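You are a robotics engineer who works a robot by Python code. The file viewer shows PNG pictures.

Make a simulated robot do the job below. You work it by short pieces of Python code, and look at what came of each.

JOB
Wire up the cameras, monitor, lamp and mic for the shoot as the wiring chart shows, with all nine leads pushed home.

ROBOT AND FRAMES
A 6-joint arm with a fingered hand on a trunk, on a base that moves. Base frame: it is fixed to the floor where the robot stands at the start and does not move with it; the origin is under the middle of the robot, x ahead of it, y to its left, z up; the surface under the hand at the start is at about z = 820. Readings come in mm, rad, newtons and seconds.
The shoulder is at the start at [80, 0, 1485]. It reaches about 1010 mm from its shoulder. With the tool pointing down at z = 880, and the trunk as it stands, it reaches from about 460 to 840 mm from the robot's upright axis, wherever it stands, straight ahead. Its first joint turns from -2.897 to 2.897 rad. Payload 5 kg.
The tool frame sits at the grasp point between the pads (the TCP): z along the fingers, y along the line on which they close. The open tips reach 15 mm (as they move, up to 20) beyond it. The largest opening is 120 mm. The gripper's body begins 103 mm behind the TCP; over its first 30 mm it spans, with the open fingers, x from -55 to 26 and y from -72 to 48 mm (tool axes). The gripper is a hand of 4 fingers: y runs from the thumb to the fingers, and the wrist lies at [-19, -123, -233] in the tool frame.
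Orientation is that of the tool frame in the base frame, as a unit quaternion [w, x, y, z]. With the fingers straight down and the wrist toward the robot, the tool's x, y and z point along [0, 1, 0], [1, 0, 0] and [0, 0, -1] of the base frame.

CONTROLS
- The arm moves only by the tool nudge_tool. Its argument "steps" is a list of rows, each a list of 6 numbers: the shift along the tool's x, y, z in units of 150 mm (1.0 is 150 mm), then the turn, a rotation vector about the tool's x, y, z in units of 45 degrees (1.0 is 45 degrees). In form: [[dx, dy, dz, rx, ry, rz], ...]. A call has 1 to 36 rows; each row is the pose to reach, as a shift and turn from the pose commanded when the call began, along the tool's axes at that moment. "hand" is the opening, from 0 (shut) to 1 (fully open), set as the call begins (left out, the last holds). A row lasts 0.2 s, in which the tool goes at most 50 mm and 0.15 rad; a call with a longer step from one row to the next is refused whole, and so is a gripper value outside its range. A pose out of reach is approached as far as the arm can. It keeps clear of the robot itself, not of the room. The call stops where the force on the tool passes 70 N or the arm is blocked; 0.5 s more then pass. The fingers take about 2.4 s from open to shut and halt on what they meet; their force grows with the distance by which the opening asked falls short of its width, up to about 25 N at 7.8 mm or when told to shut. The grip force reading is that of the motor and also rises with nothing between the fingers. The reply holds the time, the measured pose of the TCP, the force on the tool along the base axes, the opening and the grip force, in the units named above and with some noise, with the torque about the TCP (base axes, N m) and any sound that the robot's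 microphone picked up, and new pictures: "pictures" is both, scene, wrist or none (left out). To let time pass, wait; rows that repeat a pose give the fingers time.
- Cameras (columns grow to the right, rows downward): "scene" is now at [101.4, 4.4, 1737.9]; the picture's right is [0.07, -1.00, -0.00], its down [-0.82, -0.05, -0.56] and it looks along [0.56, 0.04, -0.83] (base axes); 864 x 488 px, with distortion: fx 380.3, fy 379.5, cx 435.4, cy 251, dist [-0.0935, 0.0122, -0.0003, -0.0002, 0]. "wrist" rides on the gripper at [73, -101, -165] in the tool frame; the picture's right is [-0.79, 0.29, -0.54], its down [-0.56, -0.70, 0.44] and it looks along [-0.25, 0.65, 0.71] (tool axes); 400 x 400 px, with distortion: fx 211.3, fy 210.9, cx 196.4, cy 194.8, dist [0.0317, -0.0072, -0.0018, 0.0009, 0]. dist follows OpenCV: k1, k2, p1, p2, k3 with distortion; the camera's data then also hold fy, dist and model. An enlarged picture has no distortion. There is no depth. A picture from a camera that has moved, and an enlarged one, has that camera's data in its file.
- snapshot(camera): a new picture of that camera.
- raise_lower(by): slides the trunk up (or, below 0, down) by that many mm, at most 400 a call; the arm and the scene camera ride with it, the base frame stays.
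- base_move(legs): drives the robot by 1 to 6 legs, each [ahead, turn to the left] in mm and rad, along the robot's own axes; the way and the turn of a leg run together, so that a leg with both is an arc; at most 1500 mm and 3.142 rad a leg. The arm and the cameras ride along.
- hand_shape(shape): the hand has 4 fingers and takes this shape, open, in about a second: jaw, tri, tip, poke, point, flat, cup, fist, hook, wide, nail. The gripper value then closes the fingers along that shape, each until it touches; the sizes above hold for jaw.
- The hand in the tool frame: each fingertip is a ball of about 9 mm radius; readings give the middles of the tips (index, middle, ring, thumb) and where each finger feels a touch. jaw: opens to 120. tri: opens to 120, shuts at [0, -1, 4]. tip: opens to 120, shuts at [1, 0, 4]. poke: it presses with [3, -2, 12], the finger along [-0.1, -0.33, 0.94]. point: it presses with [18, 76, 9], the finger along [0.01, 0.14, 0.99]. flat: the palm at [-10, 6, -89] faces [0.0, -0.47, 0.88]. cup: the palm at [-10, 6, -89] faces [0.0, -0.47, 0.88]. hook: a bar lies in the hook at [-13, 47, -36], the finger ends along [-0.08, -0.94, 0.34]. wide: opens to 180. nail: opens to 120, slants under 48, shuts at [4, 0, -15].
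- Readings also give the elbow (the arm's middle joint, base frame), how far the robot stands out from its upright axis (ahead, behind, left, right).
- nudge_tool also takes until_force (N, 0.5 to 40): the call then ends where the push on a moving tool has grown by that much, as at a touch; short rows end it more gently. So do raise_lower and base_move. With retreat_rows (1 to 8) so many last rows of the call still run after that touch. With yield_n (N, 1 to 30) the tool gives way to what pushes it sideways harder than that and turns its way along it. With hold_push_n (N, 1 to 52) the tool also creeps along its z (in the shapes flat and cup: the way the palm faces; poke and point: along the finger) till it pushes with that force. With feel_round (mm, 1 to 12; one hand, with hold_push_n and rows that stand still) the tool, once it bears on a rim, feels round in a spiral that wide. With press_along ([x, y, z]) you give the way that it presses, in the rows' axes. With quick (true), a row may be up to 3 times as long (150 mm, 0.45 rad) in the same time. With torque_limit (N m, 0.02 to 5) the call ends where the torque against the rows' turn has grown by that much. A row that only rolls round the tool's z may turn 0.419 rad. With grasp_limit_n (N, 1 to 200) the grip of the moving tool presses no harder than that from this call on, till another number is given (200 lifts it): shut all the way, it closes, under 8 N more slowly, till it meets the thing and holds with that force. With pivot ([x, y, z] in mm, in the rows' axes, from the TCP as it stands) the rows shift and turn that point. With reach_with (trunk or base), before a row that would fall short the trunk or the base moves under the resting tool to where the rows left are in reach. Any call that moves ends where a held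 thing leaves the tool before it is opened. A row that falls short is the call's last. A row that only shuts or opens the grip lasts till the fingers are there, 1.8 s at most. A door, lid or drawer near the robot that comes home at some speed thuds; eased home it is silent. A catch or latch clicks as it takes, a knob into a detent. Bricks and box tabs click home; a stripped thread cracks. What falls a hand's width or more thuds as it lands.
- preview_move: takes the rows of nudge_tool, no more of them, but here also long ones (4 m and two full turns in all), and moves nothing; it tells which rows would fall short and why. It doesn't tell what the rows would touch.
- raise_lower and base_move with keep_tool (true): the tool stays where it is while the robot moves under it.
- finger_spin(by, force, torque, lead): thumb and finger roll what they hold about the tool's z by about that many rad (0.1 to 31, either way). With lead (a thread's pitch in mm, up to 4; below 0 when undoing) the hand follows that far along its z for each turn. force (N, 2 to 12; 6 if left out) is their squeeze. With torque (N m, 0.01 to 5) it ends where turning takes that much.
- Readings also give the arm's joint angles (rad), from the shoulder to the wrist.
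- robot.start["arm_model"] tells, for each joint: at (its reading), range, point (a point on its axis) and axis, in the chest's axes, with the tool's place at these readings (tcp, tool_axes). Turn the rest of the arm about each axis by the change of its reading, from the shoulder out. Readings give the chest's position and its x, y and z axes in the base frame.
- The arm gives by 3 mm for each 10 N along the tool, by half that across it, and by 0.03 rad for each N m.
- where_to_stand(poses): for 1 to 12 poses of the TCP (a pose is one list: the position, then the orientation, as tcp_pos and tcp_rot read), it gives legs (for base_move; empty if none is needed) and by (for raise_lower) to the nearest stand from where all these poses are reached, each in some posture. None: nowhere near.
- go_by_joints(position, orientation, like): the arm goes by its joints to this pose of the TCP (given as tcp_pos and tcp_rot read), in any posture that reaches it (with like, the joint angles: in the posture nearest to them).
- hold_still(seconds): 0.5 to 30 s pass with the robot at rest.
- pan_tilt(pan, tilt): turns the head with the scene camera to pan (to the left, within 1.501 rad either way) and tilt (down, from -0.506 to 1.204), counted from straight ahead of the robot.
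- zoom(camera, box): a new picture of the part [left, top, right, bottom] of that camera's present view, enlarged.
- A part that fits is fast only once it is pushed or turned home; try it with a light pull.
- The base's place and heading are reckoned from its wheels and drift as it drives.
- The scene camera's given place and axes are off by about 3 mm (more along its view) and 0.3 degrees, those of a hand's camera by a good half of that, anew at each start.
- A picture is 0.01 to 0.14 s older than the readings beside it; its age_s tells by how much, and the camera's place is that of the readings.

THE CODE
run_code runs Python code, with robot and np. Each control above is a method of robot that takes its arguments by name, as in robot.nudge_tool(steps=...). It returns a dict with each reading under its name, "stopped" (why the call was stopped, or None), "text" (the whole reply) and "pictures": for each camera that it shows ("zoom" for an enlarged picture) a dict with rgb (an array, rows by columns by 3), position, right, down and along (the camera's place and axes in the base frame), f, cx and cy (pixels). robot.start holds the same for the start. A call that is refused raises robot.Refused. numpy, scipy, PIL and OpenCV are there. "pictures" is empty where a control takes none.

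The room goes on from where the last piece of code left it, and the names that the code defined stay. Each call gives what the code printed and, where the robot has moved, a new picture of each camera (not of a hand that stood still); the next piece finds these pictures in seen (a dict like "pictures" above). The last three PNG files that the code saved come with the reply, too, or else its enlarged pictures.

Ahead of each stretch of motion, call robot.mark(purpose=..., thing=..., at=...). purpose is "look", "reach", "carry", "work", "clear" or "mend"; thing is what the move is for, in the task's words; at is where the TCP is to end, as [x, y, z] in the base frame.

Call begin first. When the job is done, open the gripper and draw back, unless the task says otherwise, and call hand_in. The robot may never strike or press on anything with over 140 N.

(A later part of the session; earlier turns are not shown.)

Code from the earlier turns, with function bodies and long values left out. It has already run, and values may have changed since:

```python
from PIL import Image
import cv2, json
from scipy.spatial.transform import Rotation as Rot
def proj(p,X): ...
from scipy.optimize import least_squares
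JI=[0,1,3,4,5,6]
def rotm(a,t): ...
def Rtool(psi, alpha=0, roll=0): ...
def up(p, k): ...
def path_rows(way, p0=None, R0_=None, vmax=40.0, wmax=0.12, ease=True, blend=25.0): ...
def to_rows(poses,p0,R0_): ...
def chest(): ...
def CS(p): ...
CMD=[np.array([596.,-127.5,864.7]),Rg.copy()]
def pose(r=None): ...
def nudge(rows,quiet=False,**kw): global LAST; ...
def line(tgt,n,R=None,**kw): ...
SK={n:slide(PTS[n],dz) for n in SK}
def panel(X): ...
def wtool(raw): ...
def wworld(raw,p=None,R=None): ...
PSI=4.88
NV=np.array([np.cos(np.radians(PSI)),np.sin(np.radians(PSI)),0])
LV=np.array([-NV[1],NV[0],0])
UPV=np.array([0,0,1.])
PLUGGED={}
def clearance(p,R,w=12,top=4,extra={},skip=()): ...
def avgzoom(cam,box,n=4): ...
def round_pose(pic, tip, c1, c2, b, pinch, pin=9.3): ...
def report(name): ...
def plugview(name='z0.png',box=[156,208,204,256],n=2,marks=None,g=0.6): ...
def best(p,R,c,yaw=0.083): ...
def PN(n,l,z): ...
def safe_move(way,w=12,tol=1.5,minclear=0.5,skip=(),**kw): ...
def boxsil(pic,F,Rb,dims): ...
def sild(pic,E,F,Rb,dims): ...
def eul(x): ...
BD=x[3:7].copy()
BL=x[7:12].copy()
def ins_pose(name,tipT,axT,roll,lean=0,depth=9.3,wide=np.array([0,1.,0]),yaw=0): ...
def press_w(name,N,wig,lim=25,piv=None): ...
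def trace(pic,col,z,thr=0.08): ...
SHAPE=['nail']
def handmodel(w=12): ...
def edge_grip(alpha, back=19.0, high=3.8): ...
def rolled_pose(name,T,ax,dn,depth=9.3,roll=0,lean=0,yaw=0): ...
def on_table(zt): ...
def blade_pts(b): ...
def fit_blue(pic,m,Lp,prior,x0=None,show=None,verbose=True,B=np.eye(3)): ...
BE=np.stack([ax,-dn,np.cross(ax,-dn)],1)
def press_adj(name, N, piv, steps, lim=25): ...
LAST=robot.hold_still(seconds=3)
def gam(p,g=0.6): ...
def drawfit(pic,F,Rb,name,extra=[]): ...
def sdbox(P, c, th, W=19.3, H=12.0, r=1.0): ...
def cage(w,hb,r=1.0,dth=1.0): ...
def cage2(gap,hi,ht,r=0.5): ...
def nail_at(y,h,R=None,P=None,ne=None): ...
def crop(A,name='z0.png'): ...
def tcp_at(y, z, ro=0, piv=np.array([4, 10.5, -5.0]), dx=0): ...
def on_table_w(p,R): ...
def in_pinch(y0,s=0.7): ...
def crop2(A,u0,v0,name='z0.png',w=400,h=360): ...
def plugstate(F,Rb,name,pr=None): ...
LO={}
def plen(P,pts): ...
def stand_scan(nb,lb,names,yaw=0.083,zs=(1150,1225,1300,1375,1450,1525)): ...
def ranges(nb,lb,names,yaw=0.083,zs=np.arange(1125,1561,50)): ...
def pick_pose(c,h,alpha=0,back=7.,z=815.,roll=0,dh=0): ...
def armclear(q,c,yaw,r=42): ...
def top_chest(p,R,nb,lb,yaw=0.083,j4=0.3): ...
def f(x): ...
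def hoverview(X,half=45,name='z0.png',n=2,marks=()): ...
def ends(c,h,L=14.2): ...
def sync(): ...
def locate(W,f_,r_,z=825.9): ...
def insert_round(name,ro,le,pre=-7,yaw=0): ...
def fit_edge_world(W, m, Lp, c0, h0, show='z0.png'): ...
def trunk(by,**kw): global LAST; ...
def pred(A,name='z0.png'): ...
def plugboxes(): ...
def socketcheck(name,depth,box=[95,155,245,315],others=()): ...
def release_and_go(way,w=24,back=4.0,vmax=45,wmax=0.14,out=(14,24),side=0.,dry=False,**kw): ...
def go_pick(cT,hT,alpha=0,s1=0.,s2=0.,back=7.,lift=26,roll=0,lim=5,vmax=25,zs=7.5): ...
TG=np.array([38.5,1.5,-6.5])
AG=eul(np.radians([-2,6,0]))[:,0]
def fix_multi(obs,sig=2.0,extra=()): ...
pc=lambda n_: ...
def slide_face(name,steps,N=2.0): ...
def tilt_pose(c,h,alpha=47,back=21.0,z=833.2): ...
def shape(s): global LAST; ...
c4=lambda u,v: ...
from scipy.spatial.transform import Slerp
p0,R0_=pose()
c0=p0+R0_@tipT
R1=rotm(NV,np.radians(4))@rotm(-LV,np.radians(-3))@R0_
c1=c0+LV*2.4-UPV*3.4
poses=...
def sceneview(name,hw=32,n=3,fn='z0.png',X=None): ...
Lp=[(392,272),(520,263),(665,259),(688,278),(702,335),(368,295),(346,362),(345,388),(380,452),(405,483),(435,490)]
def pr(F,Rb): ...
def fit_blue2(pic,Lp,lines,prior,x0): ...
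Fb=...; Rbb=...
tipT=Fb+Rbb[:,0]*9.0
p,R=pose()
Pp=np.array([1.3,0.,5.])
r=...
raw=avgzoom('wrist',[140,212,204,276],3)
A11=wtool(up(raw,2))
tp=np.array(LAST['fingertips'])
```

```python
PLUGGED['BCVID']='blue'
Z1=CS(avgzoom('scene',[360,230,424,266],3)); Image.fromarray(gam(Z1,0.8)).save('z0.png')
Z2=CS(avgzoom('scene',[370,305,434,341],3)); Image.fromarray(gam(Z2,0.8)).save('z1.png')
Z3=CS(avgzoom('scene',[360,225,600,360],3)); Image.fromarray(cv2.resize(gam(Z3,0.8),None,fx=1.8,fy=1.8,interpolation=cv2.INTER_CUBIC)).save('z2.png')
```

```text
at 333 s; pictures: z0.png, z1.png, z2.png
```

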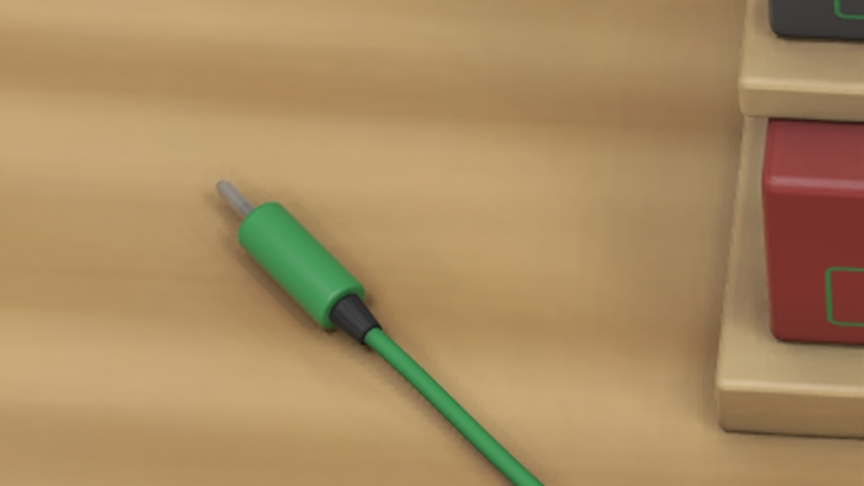

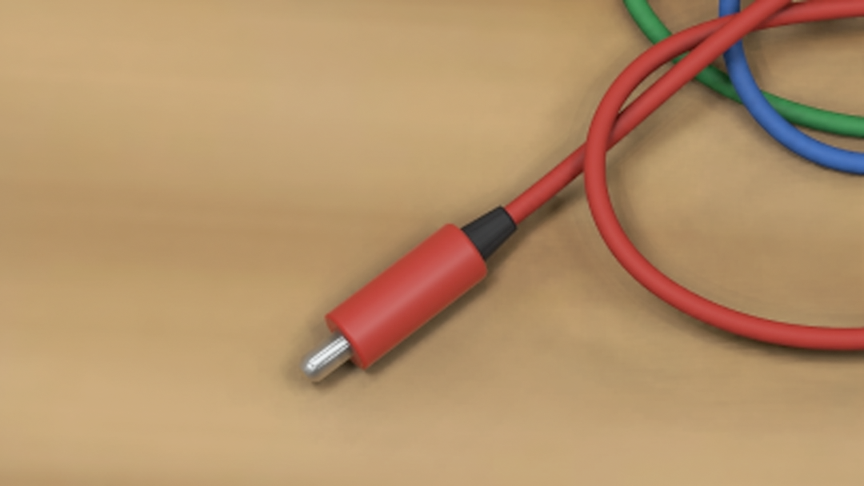

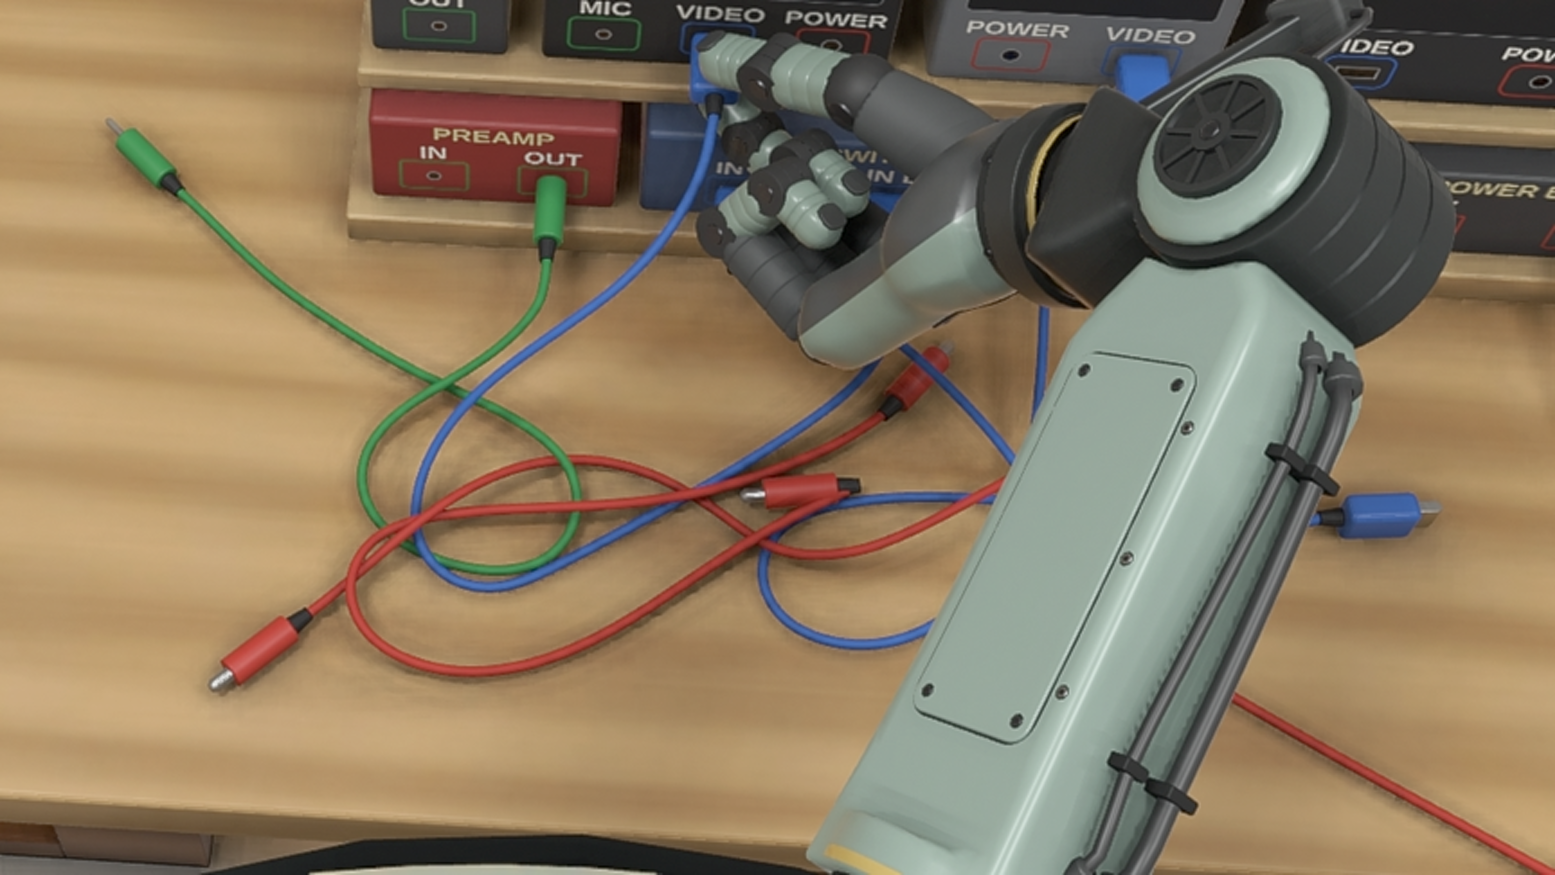

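```python
cg,hg=locate(Z1,(258,220),(342,308),825.7)
cr,hr=locate(Z2,(345,342),(468,246),825.9)
print(LO['g2'],LO['r3'])
SHAPE[0]='nail'
for ro in (0,-10,-15,-25):
    for le in (0,8):
        p,R=ins_pose('BCMIC',TG,AG,ro,le,14); q,e=best(p,R,chest()[0]); print(ro,le,round(e,1),q[JI].round(2),clearance(p,R,12,3),clearance(p-NV*6,R,24,1))
SHAPE[0]='tip'
pk,Rk=pick_pose(cg,hg); q,e=best(pk,Rk,chest()[0]); print(e,q[JI].round(2))
```

```text
[764.2 241.  825.7] [ 22.4 249.5 825.7] hd 49.3 len 29.0
[552.6 148.5 825.9] [-196.3  175.4  825.9] hd 139.5 len 28.0
(array([787.657, 265.856, 825.7  ]), np.float64(56.20054835364904)) (array([577.925, 190.159, 825.9  ]), np.float64(139.52919238267643))
0 0 0.0 [-0.22  0.45  1.47 -0.7  -1.91  1.61] [(-0.7, 'index', 'plug BCVID'), (6.9, 'index', 'relief BCVID'), (8.3, 'thumb', 'michead')] [(-4.6, 'index', 'plug BCVID')]
0 8 0.0 [-0.23  0.37  1.55 -0.7  -1.82  1.7 ] [(-2.2, 'index', 'plug BCVID'), (4.7, 'index', 'relief BCVID'), (9.8, 'index', 'shelf')] [(-7.1, 'index', 'plug BCVID')]
-10 0 0.0 [-0.28  0.46  1.37 -0.86 -1.89  1.65] [(3.7, 'index', 'plug BCVID'), (8.2, 'thumb', 'michead'), (11.0, 'index', 'relief BCVID')] [(1.2, 'index', 'plug BCVID')]
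-10 8 0.0 [-0.3   0.39  1.45 -0.88 -1.81  1.75] [(0.8, 'index', 'plug BCVID'), (7.4, 'thumb', 'shelf'), (8.1, 'index', 'relief BCVID')] [(-2.8, 'index', 'plug BCVID')]
-15 0 0.0 [-0.31  0.47  1.32 -0.94 -1.88  1.67] [(6.1, 'index', 'plug BCVID'), (8.2, 'thumb', 'michead'), (9.9, 'thumb', 'shelf')] [(4.1, 'index', 'plug BCVID')]
-15 8 0.0 [-0.32  0.41  1.38 -0.96 -1.81  1.79] [(2.9, 'index', 'plug BCVID'), (5.6, 'thumb', 'shelf'), (10.2, 'index', 'relief BCVID')] [(0.0, 'index', 'plug BCVID')]
-25 0 0.0 [-0.36  0.49  1.18 -1.1  -1.87  1.74] [(3.8, 'thumb', 'shelf'), (8.2, 'thumb', 'michead'), (8.5, 'thumb', 'micbase')] [(7.3, 'thumb', 'shelf')]
-25 8 0.0 [-0.37  0.44  1.23 -1.11 -1.82  1.86] [(-0.2, 'thumb', 'shelf'), (7.6, 'index', 'plug BCVID'), (7.9, 'thumb', 'low')] [(4.3, 'thumb', 'shelf')]
1.5396367532005012e-13 [-0.47  0.43  1.23 -0.62 -1.46  1.27]
at 333 s; pictures: none, as the robot has not moved
```

```python
pk,Rk=pick_pose(cg,hg); p0,R0_=pose()
sl=Slerp([0,1],Rot.from_matrix([R0_,Rk]))
way=[(PN(-75,-25,975),sl(0.08).as_matrix()),(PN(-100,30,1000),sl(0.35).as_matrix())]
print(clearance(*way[-1],120,2))
release_and_go(way,w=30,back=8,side=-2,dry=True)
robot.mark(purpose='clear',thing='blue plug in black camera VIDEO',at=[float(v) for v in way[-1][0]])
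r=release_and_go(way,w=30,back=8,side=-2)
shape('nail')
sceneview('BCVID')
```

```text
[(82.5, 'index', 'relief BCVID'), (90.4, 'index', 'plug BCVID')]
rows 12 ik err 20.2 qmin [ 0.36  0.15  1.64  0.41 -2.01  1.75] qmax [ 0.57  0.22  2.12  0.79 -1.65  2.16] clear [(37.0, 'index', 'relief BCVID'), (65.0, 'index', 'relief BCVID')]
rows 12 ik err 20.2 qmin [ 0.36  0.15  1.64  0.41 -2.01  1.75] qmax [ 0.57  0.22  2.12  0.79 -1.65  2.16] clear [(37.0, 'index', 'relief BCVID'), (65.0, 'index', 'relief BCVID')]
Traceback (most recent call last):
  File "code232", line 7, in <module>
    r=release_and_go(way,w=30,back=8,side=-2)
  File "code186", line 15, in release_and_go
    assert emax<3 and min(worst)[0]>2
           ^^^^^^^^^^^^^^^^^^^^^^^^^^
AssertionError
at 333 s; pictures: none, as the robot has not moved
```

```python
ph=pk+UPV*48
way=[(PN(-62,-18,968),sl(0.03).as_matrix()),(PN(-62,60,972),sl(0.3).as_matrix()),(PN(-55,190,930),sl(0.75).as_matrix()),(ph,Rk)]
SHAPE[0]='nail'; print(clearance(ph,Rk,120,2)); SHAPE[0]='tip'
release_and_go(way,w=30,back=8,side=-2,dry=True)
```

```text
[(15.3, 'index', 'shelf'), (23.1, 'curled', 'shelf')]
rows 23 ik err 0.0 qmin [-0.47  0.18  1.36 -0.61 -1.98  1.19] qmax [ 0.55  0.43  1.97  0.79 -1.57  2.16] clear [(12.3, 'index', 'shelf'), (20.7, 'index', 'shelf')]
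at 333 s; pictures: none, as the robot has not moved
```

```python
ph=pk+UPV*52-Rk[:,1]*8
way[-1]=(ph,Rk)
robot.mark(purpose='reach',thing='green lead plug for black camera MIC',at=[float(v) for v in pk])
r=release_and_go(way,w=30,back=8,side=-2)
shape('nail')
Wg=hoverview(cg,marks=ends(cg,hg),name='z1.png')
_=sceneview('BCVID')
```

```text
rows 23 ik err 0.0 qmin [-0.49  0.18  1.38 -0.61 -1.98  1.2 ] qmax [ 0.55  0.43  1.97  0.79 -1.59  2.16] clear [(16.4, 'index', 'shelf'), (25.5, 'index', 'shelf')]
t 338.2 p [759.3 240.  868. ] F [-0.3, -0.6, -0.4] T [0.03, -0.02, 0.01] w 30.5 ff 0.1 stop None
   tips [0.9, 24.9, 5.1] [-0.2, -26.3, 4.1] q [-0.483, 0.442, 0.0, 1.36, -0.613, -1.588, 1.203]
   > joints allow a turn about the tool's z of: [1.047, -2.967]
   cmd [751.972 237.497 867.   ] fk [758.55  239.537 869.75 ] dR [ 0.008  0.256 -0.307]
sync preview [758.6 239.8 868.3] meas [758.9 239.8 868.9] dR [-0.04  0.15  0.05]
nail 107.9 [[0.5, 66.8, 3.2], [-11.6, -4.5, -55.5], [-33.1, -7.6, -66.0], [-0.3, -69.1, 2.1]]
mark [242.3 307.6]
mark [305.5 345.4]
mark [490.9 456.5]
mark [547.4 490.3]
socket px [645.4 365.3] px/mm n,l,z [array([ 0.06, -6.35]), array([-8.02, -0.41]), array([ 0.68, -4.87])]
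at 340 s; pictures: scene, wrist, z1.png, z0.png
```

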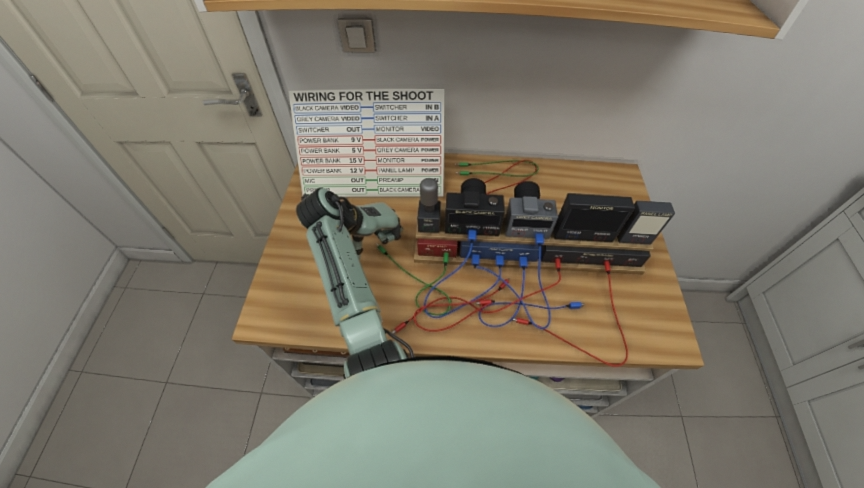

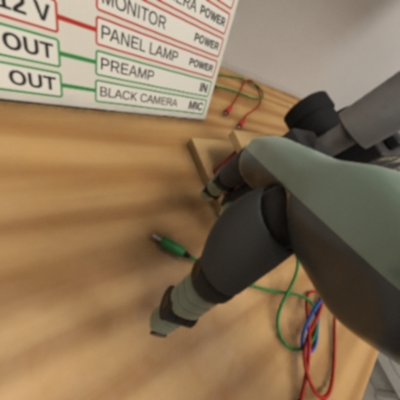

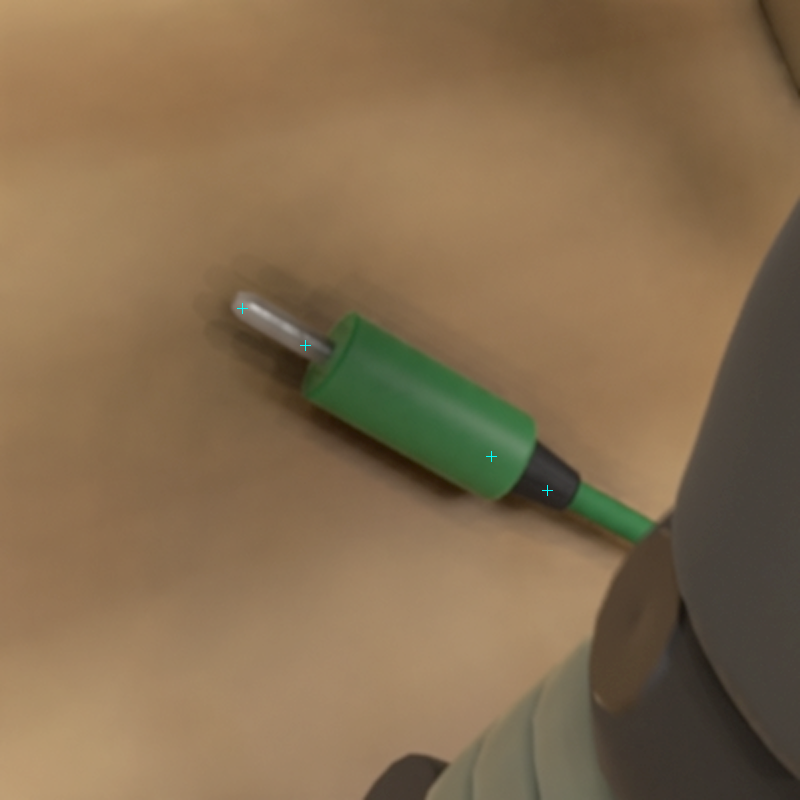

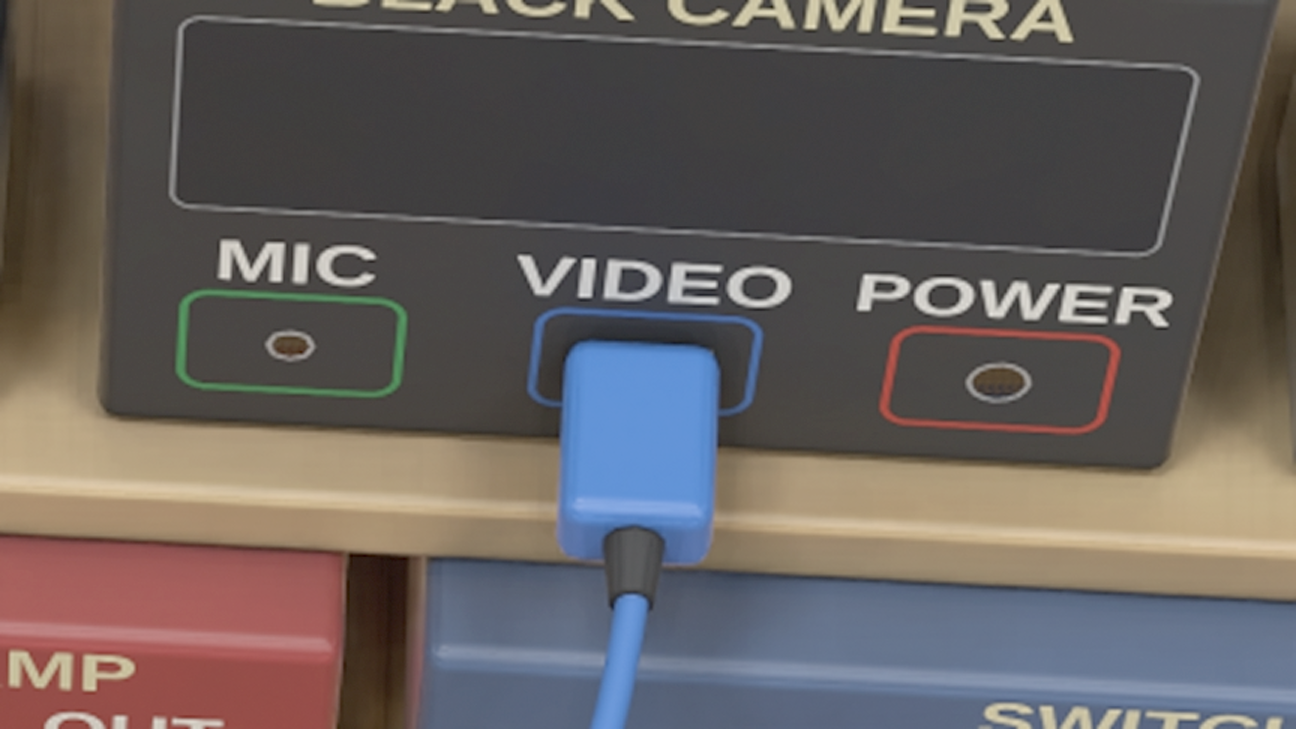

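```python
cg,hg=locate(Wg,(330,356),(514,458),825.7)
pk,Rk=pick_pose(cg,hg)
robot.mark(purpose='reach',thing='green lead plug for black camera MIC',at=[float(v) for v in pk])
r=line(pk+UPV*32,8,R=Rk,hand=24/120,quiet=True); print(r['width'],r['fingertips'][0],r['fingertips'][3])
if r['width']<32:
    r=go_pick(cg,hg,lift=26)
    P=plugview('z0.png')
```

```text
[762.8 237.9 825.7] [ 20.7 246.5 825.7] hd 51.4 len 28.1
26.2 [4.7, 20.8, -14.5] [2.6, -23.6, -15.5]
near None [-0.6, -0.4, -0.1] None
down z 814.5 [-0.4, 0.8, 2.0] [[8.8, 16.5, -6.6], None, None, None] stopped in row 5: th
shut: w 6.2 ff 5.2 touch [[6.0, 5.8, -10.7], None, None, [2.8, -8.4, -14.2]] z 814.0
lift: w 5.5 ff 5.5 touch [[5.1, 3.3, -13.8], None, None, [1.8, -7.3, -14.1]] tips [5.1, 10.4, -14.3] [3.3, -14.1, -16.9] stop None
at 347 s; pictures: scene, wrist, z0.png
```

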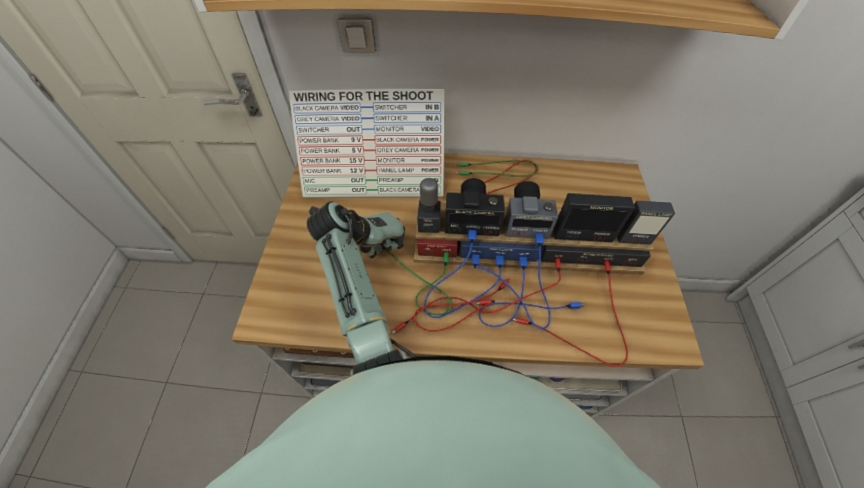

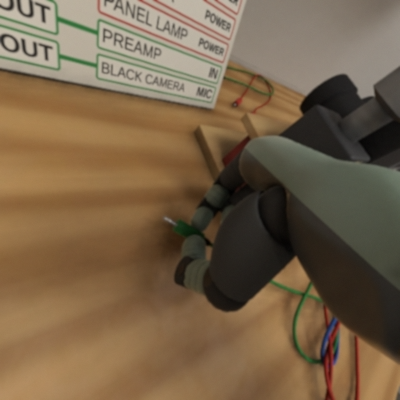

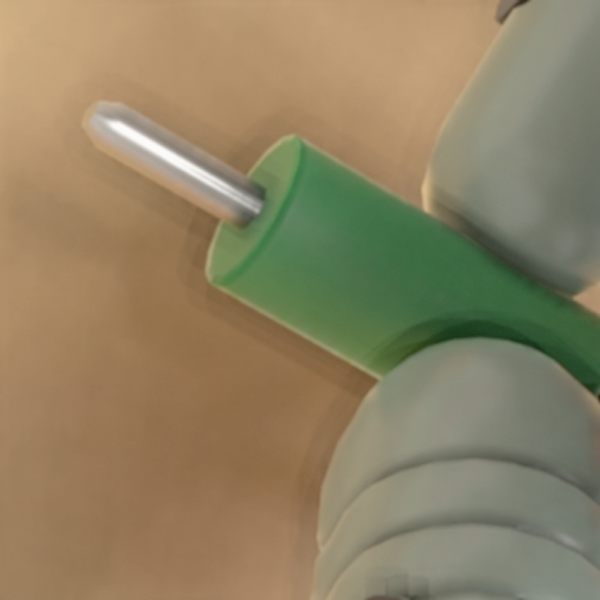

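```python
tp=np.array(LAST['fingertips'])
tipT,axT=round_pose(P,(92,113),(296,136),(211,283),23,(3.6,-1.9,-13),14)
p1,R1=ins_pose('BCMIC',tipT,axT,-15,0,-14); p0,R0_=pose(); sl=Slerp([0,1],Rot.from_matrix([R0_,R1]))
way=[(PN(-35,215,895),sl(0.3).as_matrix()),(PN(-62,120,930),sl(0.8).as_matrix()),(p1-NV*14+UPV*6+LV*8,R1),(p1,R1)]
print([clearance(p,R,12,1)[0] for p,R in path_rows(way,vmax=35)]); print([panel(p+R@tipT).round(0) for p,R in path_rows(way,vmax=35)])
robot.mark(purpose='carry',thing='green lead plug to black camera MIC',at=[float(v) for v in p1])
r=safe_move(way,vmax=35,hand=0,grasp_limit_n=21,minclear=4)
sync(); P=plugview('z1.png'); _=sceneview('BCMIC')
```

```text
face [ 24.745  -3.731 -12.39 ] tip [ 38.731  -4.341 -12.358] yaw -2.5 pitch 0.1 dia 11.92 grip behind face 21.2 miss 1.1 tip px [ 86.883 111.773]
[(13.9, 'curled', 'shelf'), (27.9, 'index', 'shelf'), (32.4, 'index', 'shelf'), (37.7, 'index', 'shelf'), (45.5, 'palm', 'michead'), (55.4, 'palm', 'michead'), (58.1, 'palm', 'michead'), (45.4, 'index', 'relief BCVID'), (23.5, 'index', 'relief BCVID'), (12.2, 'index', 'relief BCVID')]
[array([ 27., 262., 865.]), array([ 10., 250., 888.]), array([ -4., 233., 907.]), array([-10., 207., 917.]), array([-15., 180., 925.]), array([-21., 151., 935.]), array([-20., 121., 938.]), array([ -9.,  88., 933.]), array([  2.,  65., 928.]), array([ 11.,  59., 924.])]
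ik err 4.4 q end [-0.3   0.45  1.35 -0.94 -1.97  1.6 ] clear (12.2, 'index', 'relief BCVID')
Traceback (most recent call last):
  File "code236", line 7, in <module>
    r=safe_move(way,vmax=35,hand=0,grasp_limit_n=21,minclear=4)
  File "code55", line 18, in safe_move
    assert emax<tol and min(cl)[0]>minclear
           ^^^^^^^^^^^^^^^^^^^^^^^^^^^^^^^^
AssertionError
at 347 s; pictures: none, as the robot has not moved
```

```python
lean=lambda R,a: rotm(-LV,np.radians(a))@R
p1,R1=ins_pose('BCMIC',tipT,axT,-15,1,-14); sl=Slerp([0,1],Rot.from_matrix([R0_,R1]))
way=[(PN(-30,215,893),lean(sl(0.3).as_matrix(),3)),(PN(-48,125,922),lean(sl(0.8).as_matrix(),5)),(p1-NV*9+UPV*4+LV*10,lean(R1,3)),(p1,R1)]
print([panel(p+R@tipT).round(0) for p,R in path_rows(way,vmax=35)])
r=safe_move(way,vmax=35,hand=0,grasp_limit_n=21,minclear=4)
sync(); P=plugview('z1.png'); _=sceneview('BCMIC')
```

```text
[array([ 29., 262., 865.]), array([ 14., 251., 886.]), array([  1., 234., 905.]), array([ -3., 210., 915.]), array([ -6., 185., 922.]), array([ -9., 157., 930.]), array([ -9., 129., 935.]), array([ -3.,  93., 932.]), array([  5.,  68., 928.]), array([ 11.,  59., 924.])]
ik err 0.0 q end [-0.31  0.44  1.36 -0.94 -1.97  1.62] clear (12.0, 'index', 'relief BCVID')
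t 349.8 p [732.   40.7 910.2] F [0.4, 0.4, 0.7] T [0.02, -0.02, 0.02] w 4.2 ff 21.0 stop None
   tips [5.8, 10.0, -14.4] [3.7, -13.5, -16.5] q [-0.304, 0.44, 0.0, 1.363, -0.942, -1.965, 1.62]
   > touch: [[4.8, 4.4, -12.4], -, -, [4.5, -6.4, -14.5]]
   > joints allow a turn about the tool's z of: [0.0, -3.316]
   cmd [731.425  41.319 911.643] fk [730.652  40.235 910.081] dR [ 0.077 -0.104 -0.055]
sync preview [731.5  41.6 910.7] meas [731.3  40.5 910.1] dR [ 0.03 -0.09  0.11]
socket px [648.  365.2] px/mm n,l,z [array([ 0.27, -6.33]), array([-7.99, -0.41]), array([ 0.36, -4.88])]
at 350 s; pictures: scene, wrist, z1.png, z0.png
```

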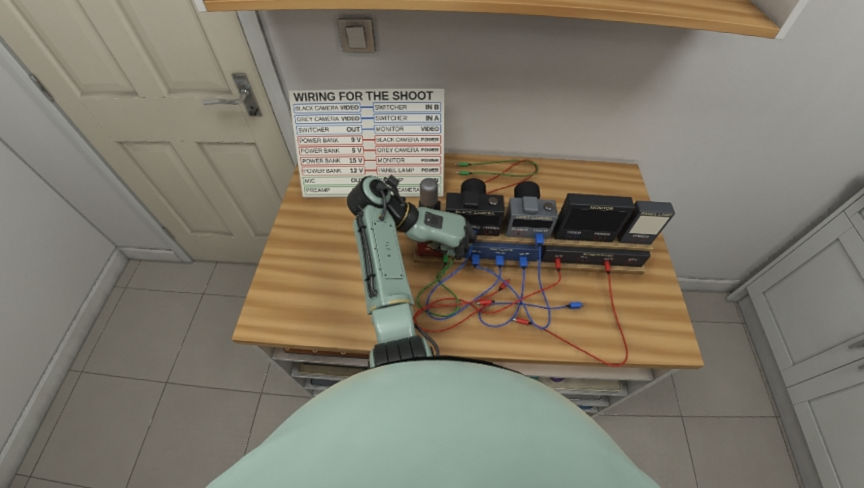

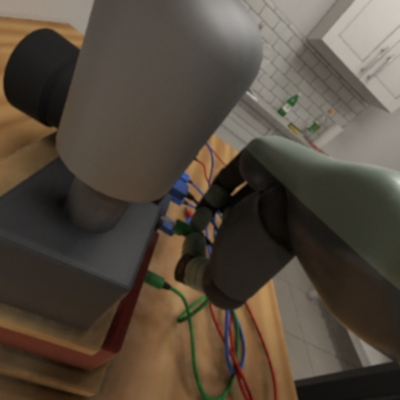

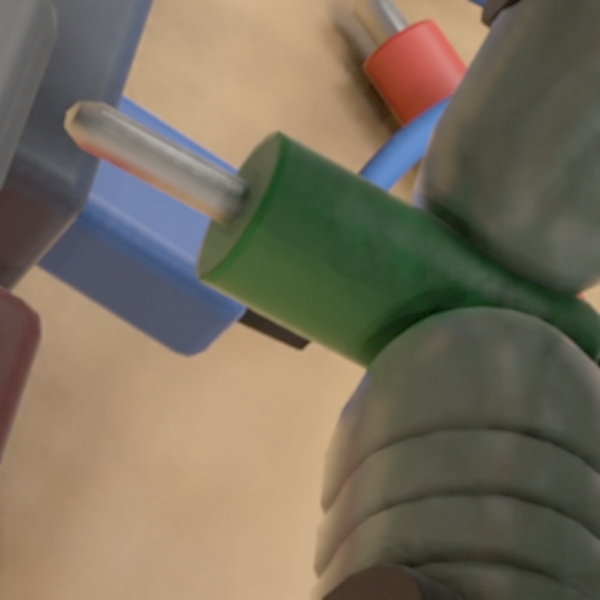

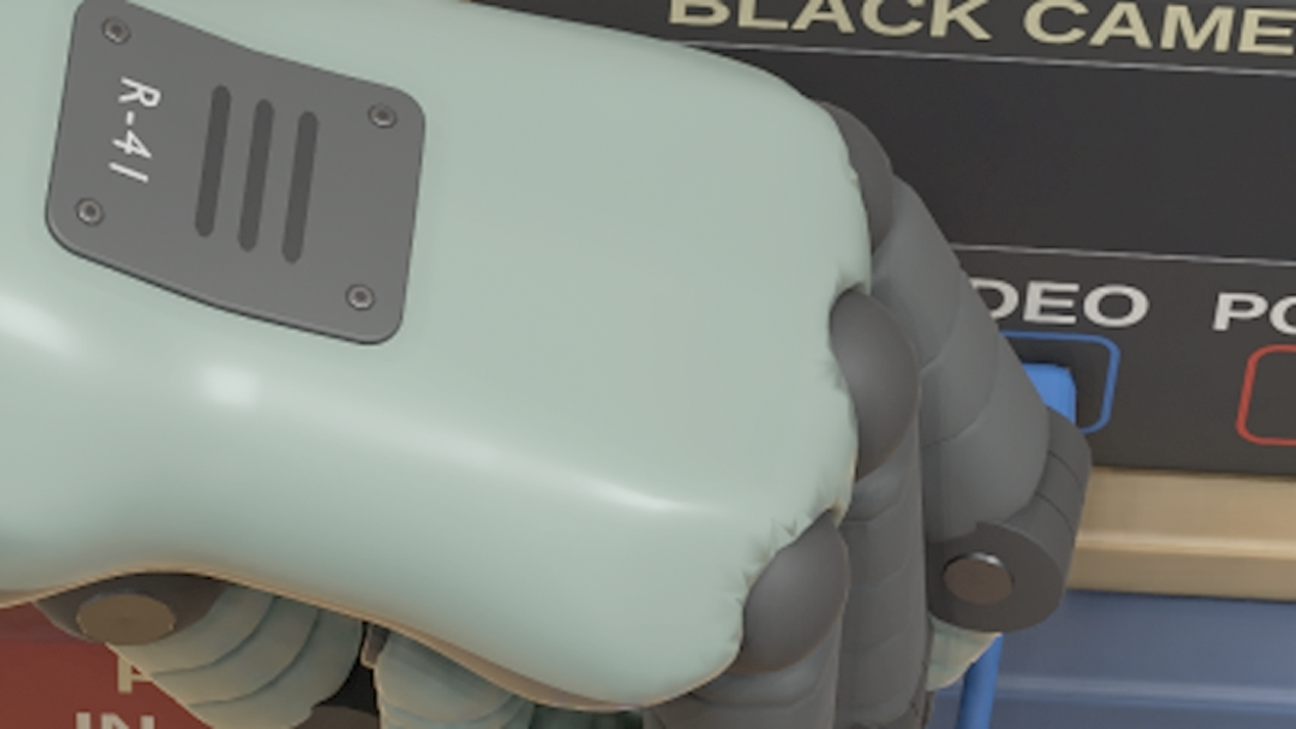

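```python
tipT,axT=round_pose(P,(72,116),(279,132),(200,277),22,(4.7,-1.2,-13),14)
report('BCMIC')
Wa=wworld(up(avgzoom('wrist',[150,165,230,245],3),2)); img=gam(Wa,0.55).copy()
for n_ in ('BCVID','SWA','SWB','GCVID'):
    P_,H=boxsil(Wa,SK[n_],Rtool(PSI,0),BD); cv2.polylines(img,[P_[H.vertices].round().astype(np.int32)],True,(255,255,0),1)
u,v=proj(Wa,SK['BCMIC']); cv2.drawMarker(img,(int(round(u)),int(round(v))),(0,255,255),cv2.MARKER_CROSS,11,1)
Image.fromarray(img).save('z0.png')
Wb=wworld(up(avgzoom('wrist',[120,245,190,315],3),2)); img=gam(Wb,0.55).copy()
for dn_ in (0,28):
    pts=np.array([proj(Wb,SK['PREOUT']-NV*dn_+5.9*(LV*np.cos(a)+UPV*np.sin(a))) for a in np.linspace(0,2*np.pi,40)]); cv2.polylines(img,[pts.round().astype(np.int32)],True,(255,255,0),1)
Image.fromarray(img).save('z1.png')
print(panel(Wa['position']))
```

```text
face [ 25.724  -3.752 -11.983] tip [ 39.681  -4.816 -11.688] yaw -4.4 pitch 1.2 dia 11.59 grip behind face 21.2 miss 1.1 tip px [ 68.811 113.313]
   tip rel socket: meas [-13.2  -0.6  -2.2] cmd [-13.   -0.1  -1.9] F panel [0.4 0.4 0.7]
[  46.975  192.335 1049.04 ]
at 350 s; pictures: z0.png, z1.png
```

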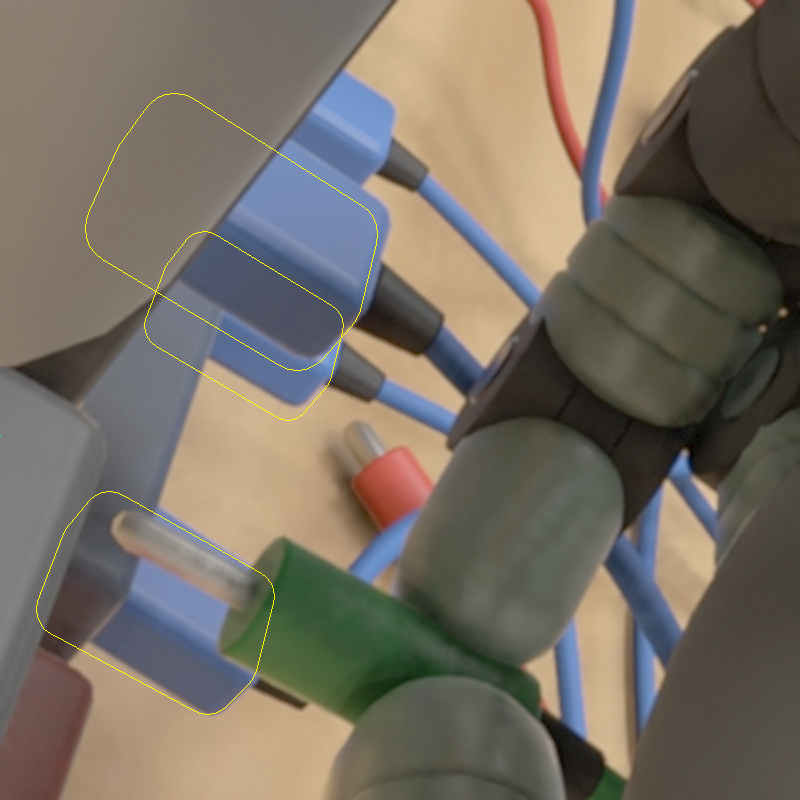

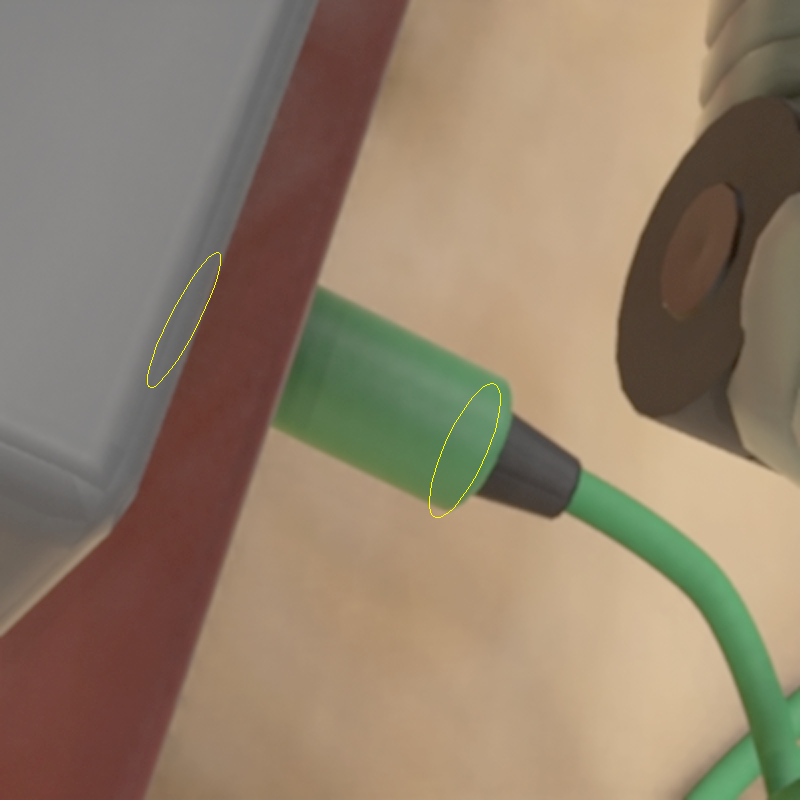

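```python
tipT,axT=round_pose(P,(72,116),(279,132),(200,277),22,(4.7,-1.2,-11.3),14)
p1,R1=ins_pose('BCMIC',tipT,axT,-15,1.5,-4); p1=p1-LV*1.1+UPV*1.8
q,e=best(p1,R1,chest()[0]); print(e,q[JI].round(2),clearance(p1+NV*18,R1,12,3))
robot.mark(purpose='work',thing='push the green plug into black camera MIC',at=[float(v) for v in p1+NV*18])
r=line(p1,2,R=R1,quiet=True); report('BCMIC')
r=line(p1+NV*10,7,until_force=2.5,quiet=True); CMD[1]=R1; print(r['stopped']); report('BCMIC')
P=plugview('z1.png',marks=[tipT,tipT-axT*14])
```

```text
face [ 25.354  -2.97  -10.745] tip [ 39.311  -4.034 -10.45 ] yaw -4.4 pitch 1.2 dia 11.68 grip behind face 20.7 miss 0.2 tip px [ 70.18  114.044]
4.624906993895945e-13 [-0.3   0.46  1.33 -0.94 -1.96  1.67] [(2.6, 'thumb', 'michead'), (3.7, 'index', 'plug BCVID'), (3.8, 'palm', 'michead')]
   tip rel socket: meas [-3.8 -0.6  2.1] cmd [-4.  -1.1  1.8] F panel [ 0.4 -0.1  0.1]
stopped in row 7: the force on the tool changed by as much as was asked; the commanded pose now lies on the row's line, as far along as the tool got
   tip rel socket: meas [3.9 0.3 2.1] cmd [3.9 0.2 2.2] F panel [0.6 1.1 0.5]
at 353 s; pictures: scene, wrist, z1.png
```

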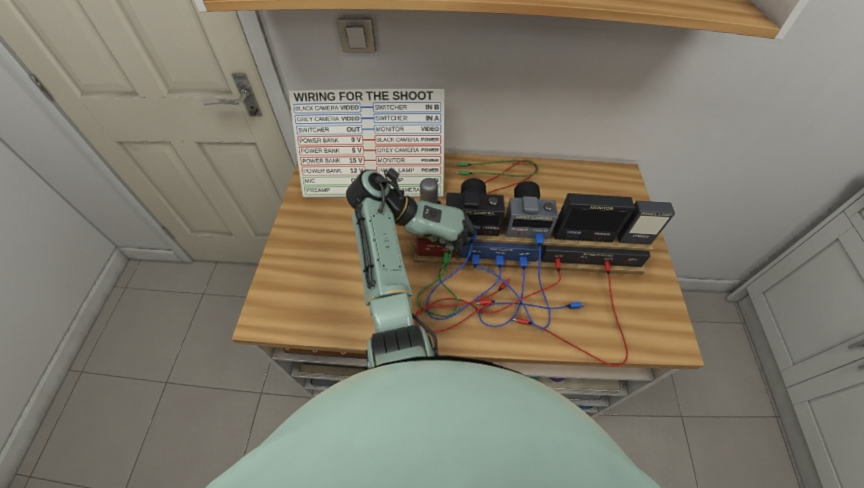

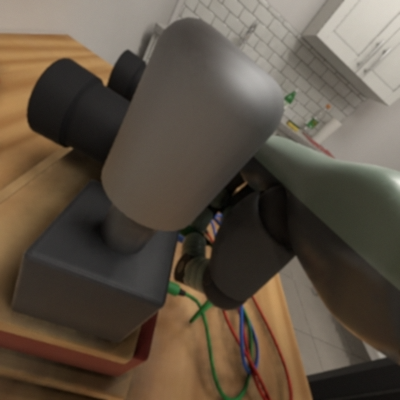

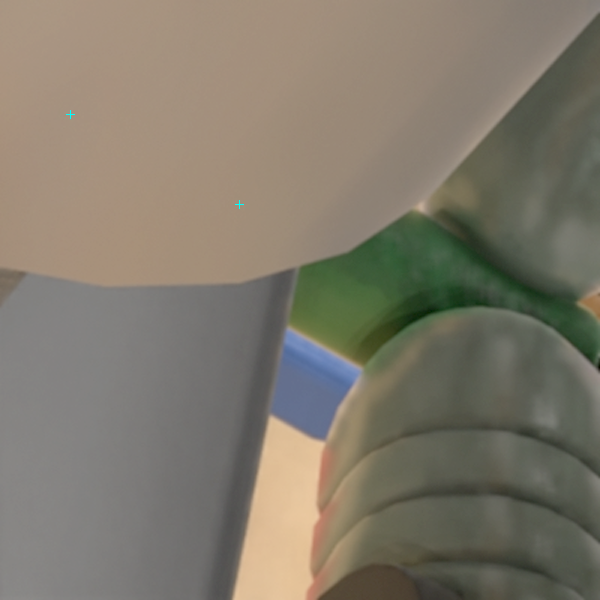

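```python
def micclear(p,R,w=12):
    out=[]
    for part,sp in handmodel(w).items():
        d=[]
        for s,rr in sp:
            c=panel(p+R@s); a=np.array([49.5,123,np.clip(c[2],965,1045)]); d.append(np.linalg.norm(c-a)-21.5-rr)
        out.append((round(float(min(d)),1),part))
    return sorted(out)[:3]
p0,R0_=pose(); piv=np.array([4.7,-1.2,-11.3]); c0=p0+R0_@piv
poses=[]
for k in range(1,10):
    R=lean(R0_,2.0*min(1,k/5)); poses.append((c0+NV*14*k/9-R@piv,R))
print(micclear(p0,R0_),micclear(*poses[-2]),clearance(*poses[-2],12,3))
r=nudge(to_rows(poses,p0,R0_),until_force=14,hand=0,grasp_limit_n=25,quiet=True); CMD[1]=poses[-1][1]
print('push: stop',r['stopped'],'| heard',[l for l in r['text'].split('\n') if 'heard' in l],'w',r['width'],'ff',r['finger_force'],'touch',r.get('touch'),'T',r['ft_torque']); report('BCMIC')
```

```text
[(13.3, 'thumb'), (16.1, 'palm'), (27.3, 'flange')] [(3.2, 'thumb'), (7.8, 'palm'), (20.7, 'flange')] [(2.6, 'thumb', 'michead'), (4.6, 'index', 'plug BCVID'), (5.2, 'palm', 'michead')]
push: stop None | heard ['heard: snap'] w 3.5 ff 24.8 touch [[2.7, 4.7, -10.6], None, None, [3.6, -7.1, -12.2]] T [0.0, -0.09, 0.07]
   tip rel socket: meas [15.  -1.   3.5] cmd [17.8  0.2  3.4] F panel [-8.5 -1.  -0.7]
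at 355 s; pictures: scene, wrist
```

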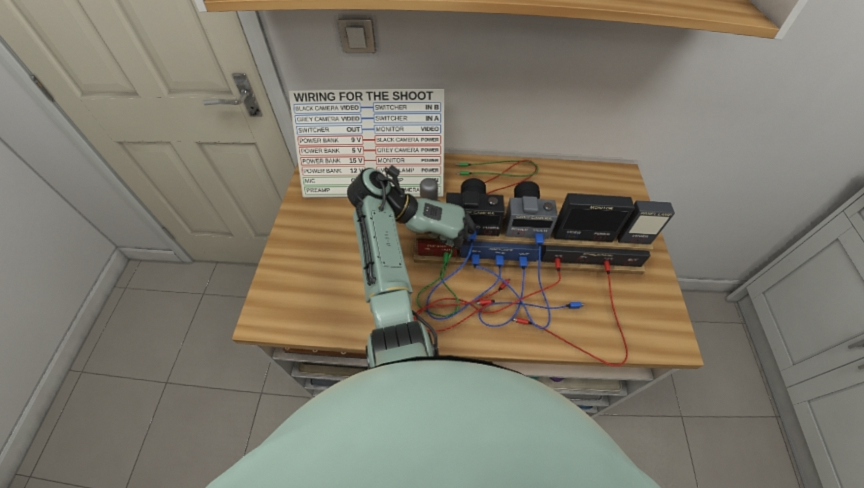

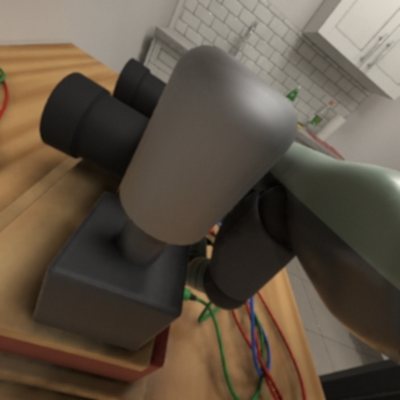

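```python
PLUGGED['BCMIC']='green'
Z3=CS(avgzoom('scene',[385,265,545,355],4)); Image.fromarray(cv2.resize(gam(Z3,0.8),None,fx=1.9,fy=1.9,interpolation=cv2.INTER_CUBIC)).save('z2.png')
pk,Rk=pick_pose(cr,hr)
for dz in (0,48):
  for cz_ in (1300,1350,1413,1460,1500):
    c_=chest()[0].copy(); c_[2]=cz_; q,e=best(pk+UPV*dz,Rk,c_); print(dz,cz_,round(e,1),q[JI].round(2))
```

```text
0 1300 0.0 [ 0.   -0.09  2.25  0.44 -1.66 -0.63]
0 1350 0.0 [ 0.   -0.14  2.14  0.44 -1.52 -0.7 ]
0 1413 0.0 [ 0.   -0.17  1.98  0.45 -1.34 -0.78]
0 1460 0.0 [ 0.   -0.18  1.85  0.47 -1.22 -0.84]
0 1500 0.0 [ 0.   -0.17  1.73  0.49 -1.11 -0.9 ]
48 1300 0.0 [ 0.   -0.01  2.34  0.45 -1.81 -0.56]
48 1350 0.0 [ 0.   -0.09  2.24  0.44 -1.65 -0.63]
48 1413 0.0 [ 0.   -0.15  2.1   0.44 -1.47 -0.72]
48 1460 0.0 [ 0.   -0.17  1.98  0.45 -1.34 -0.78]
48 1500 0.0 [ 0.   -0.18  1.87  0.46 -1.24 -0.83]
at 355 s; pictures: z2.png
```

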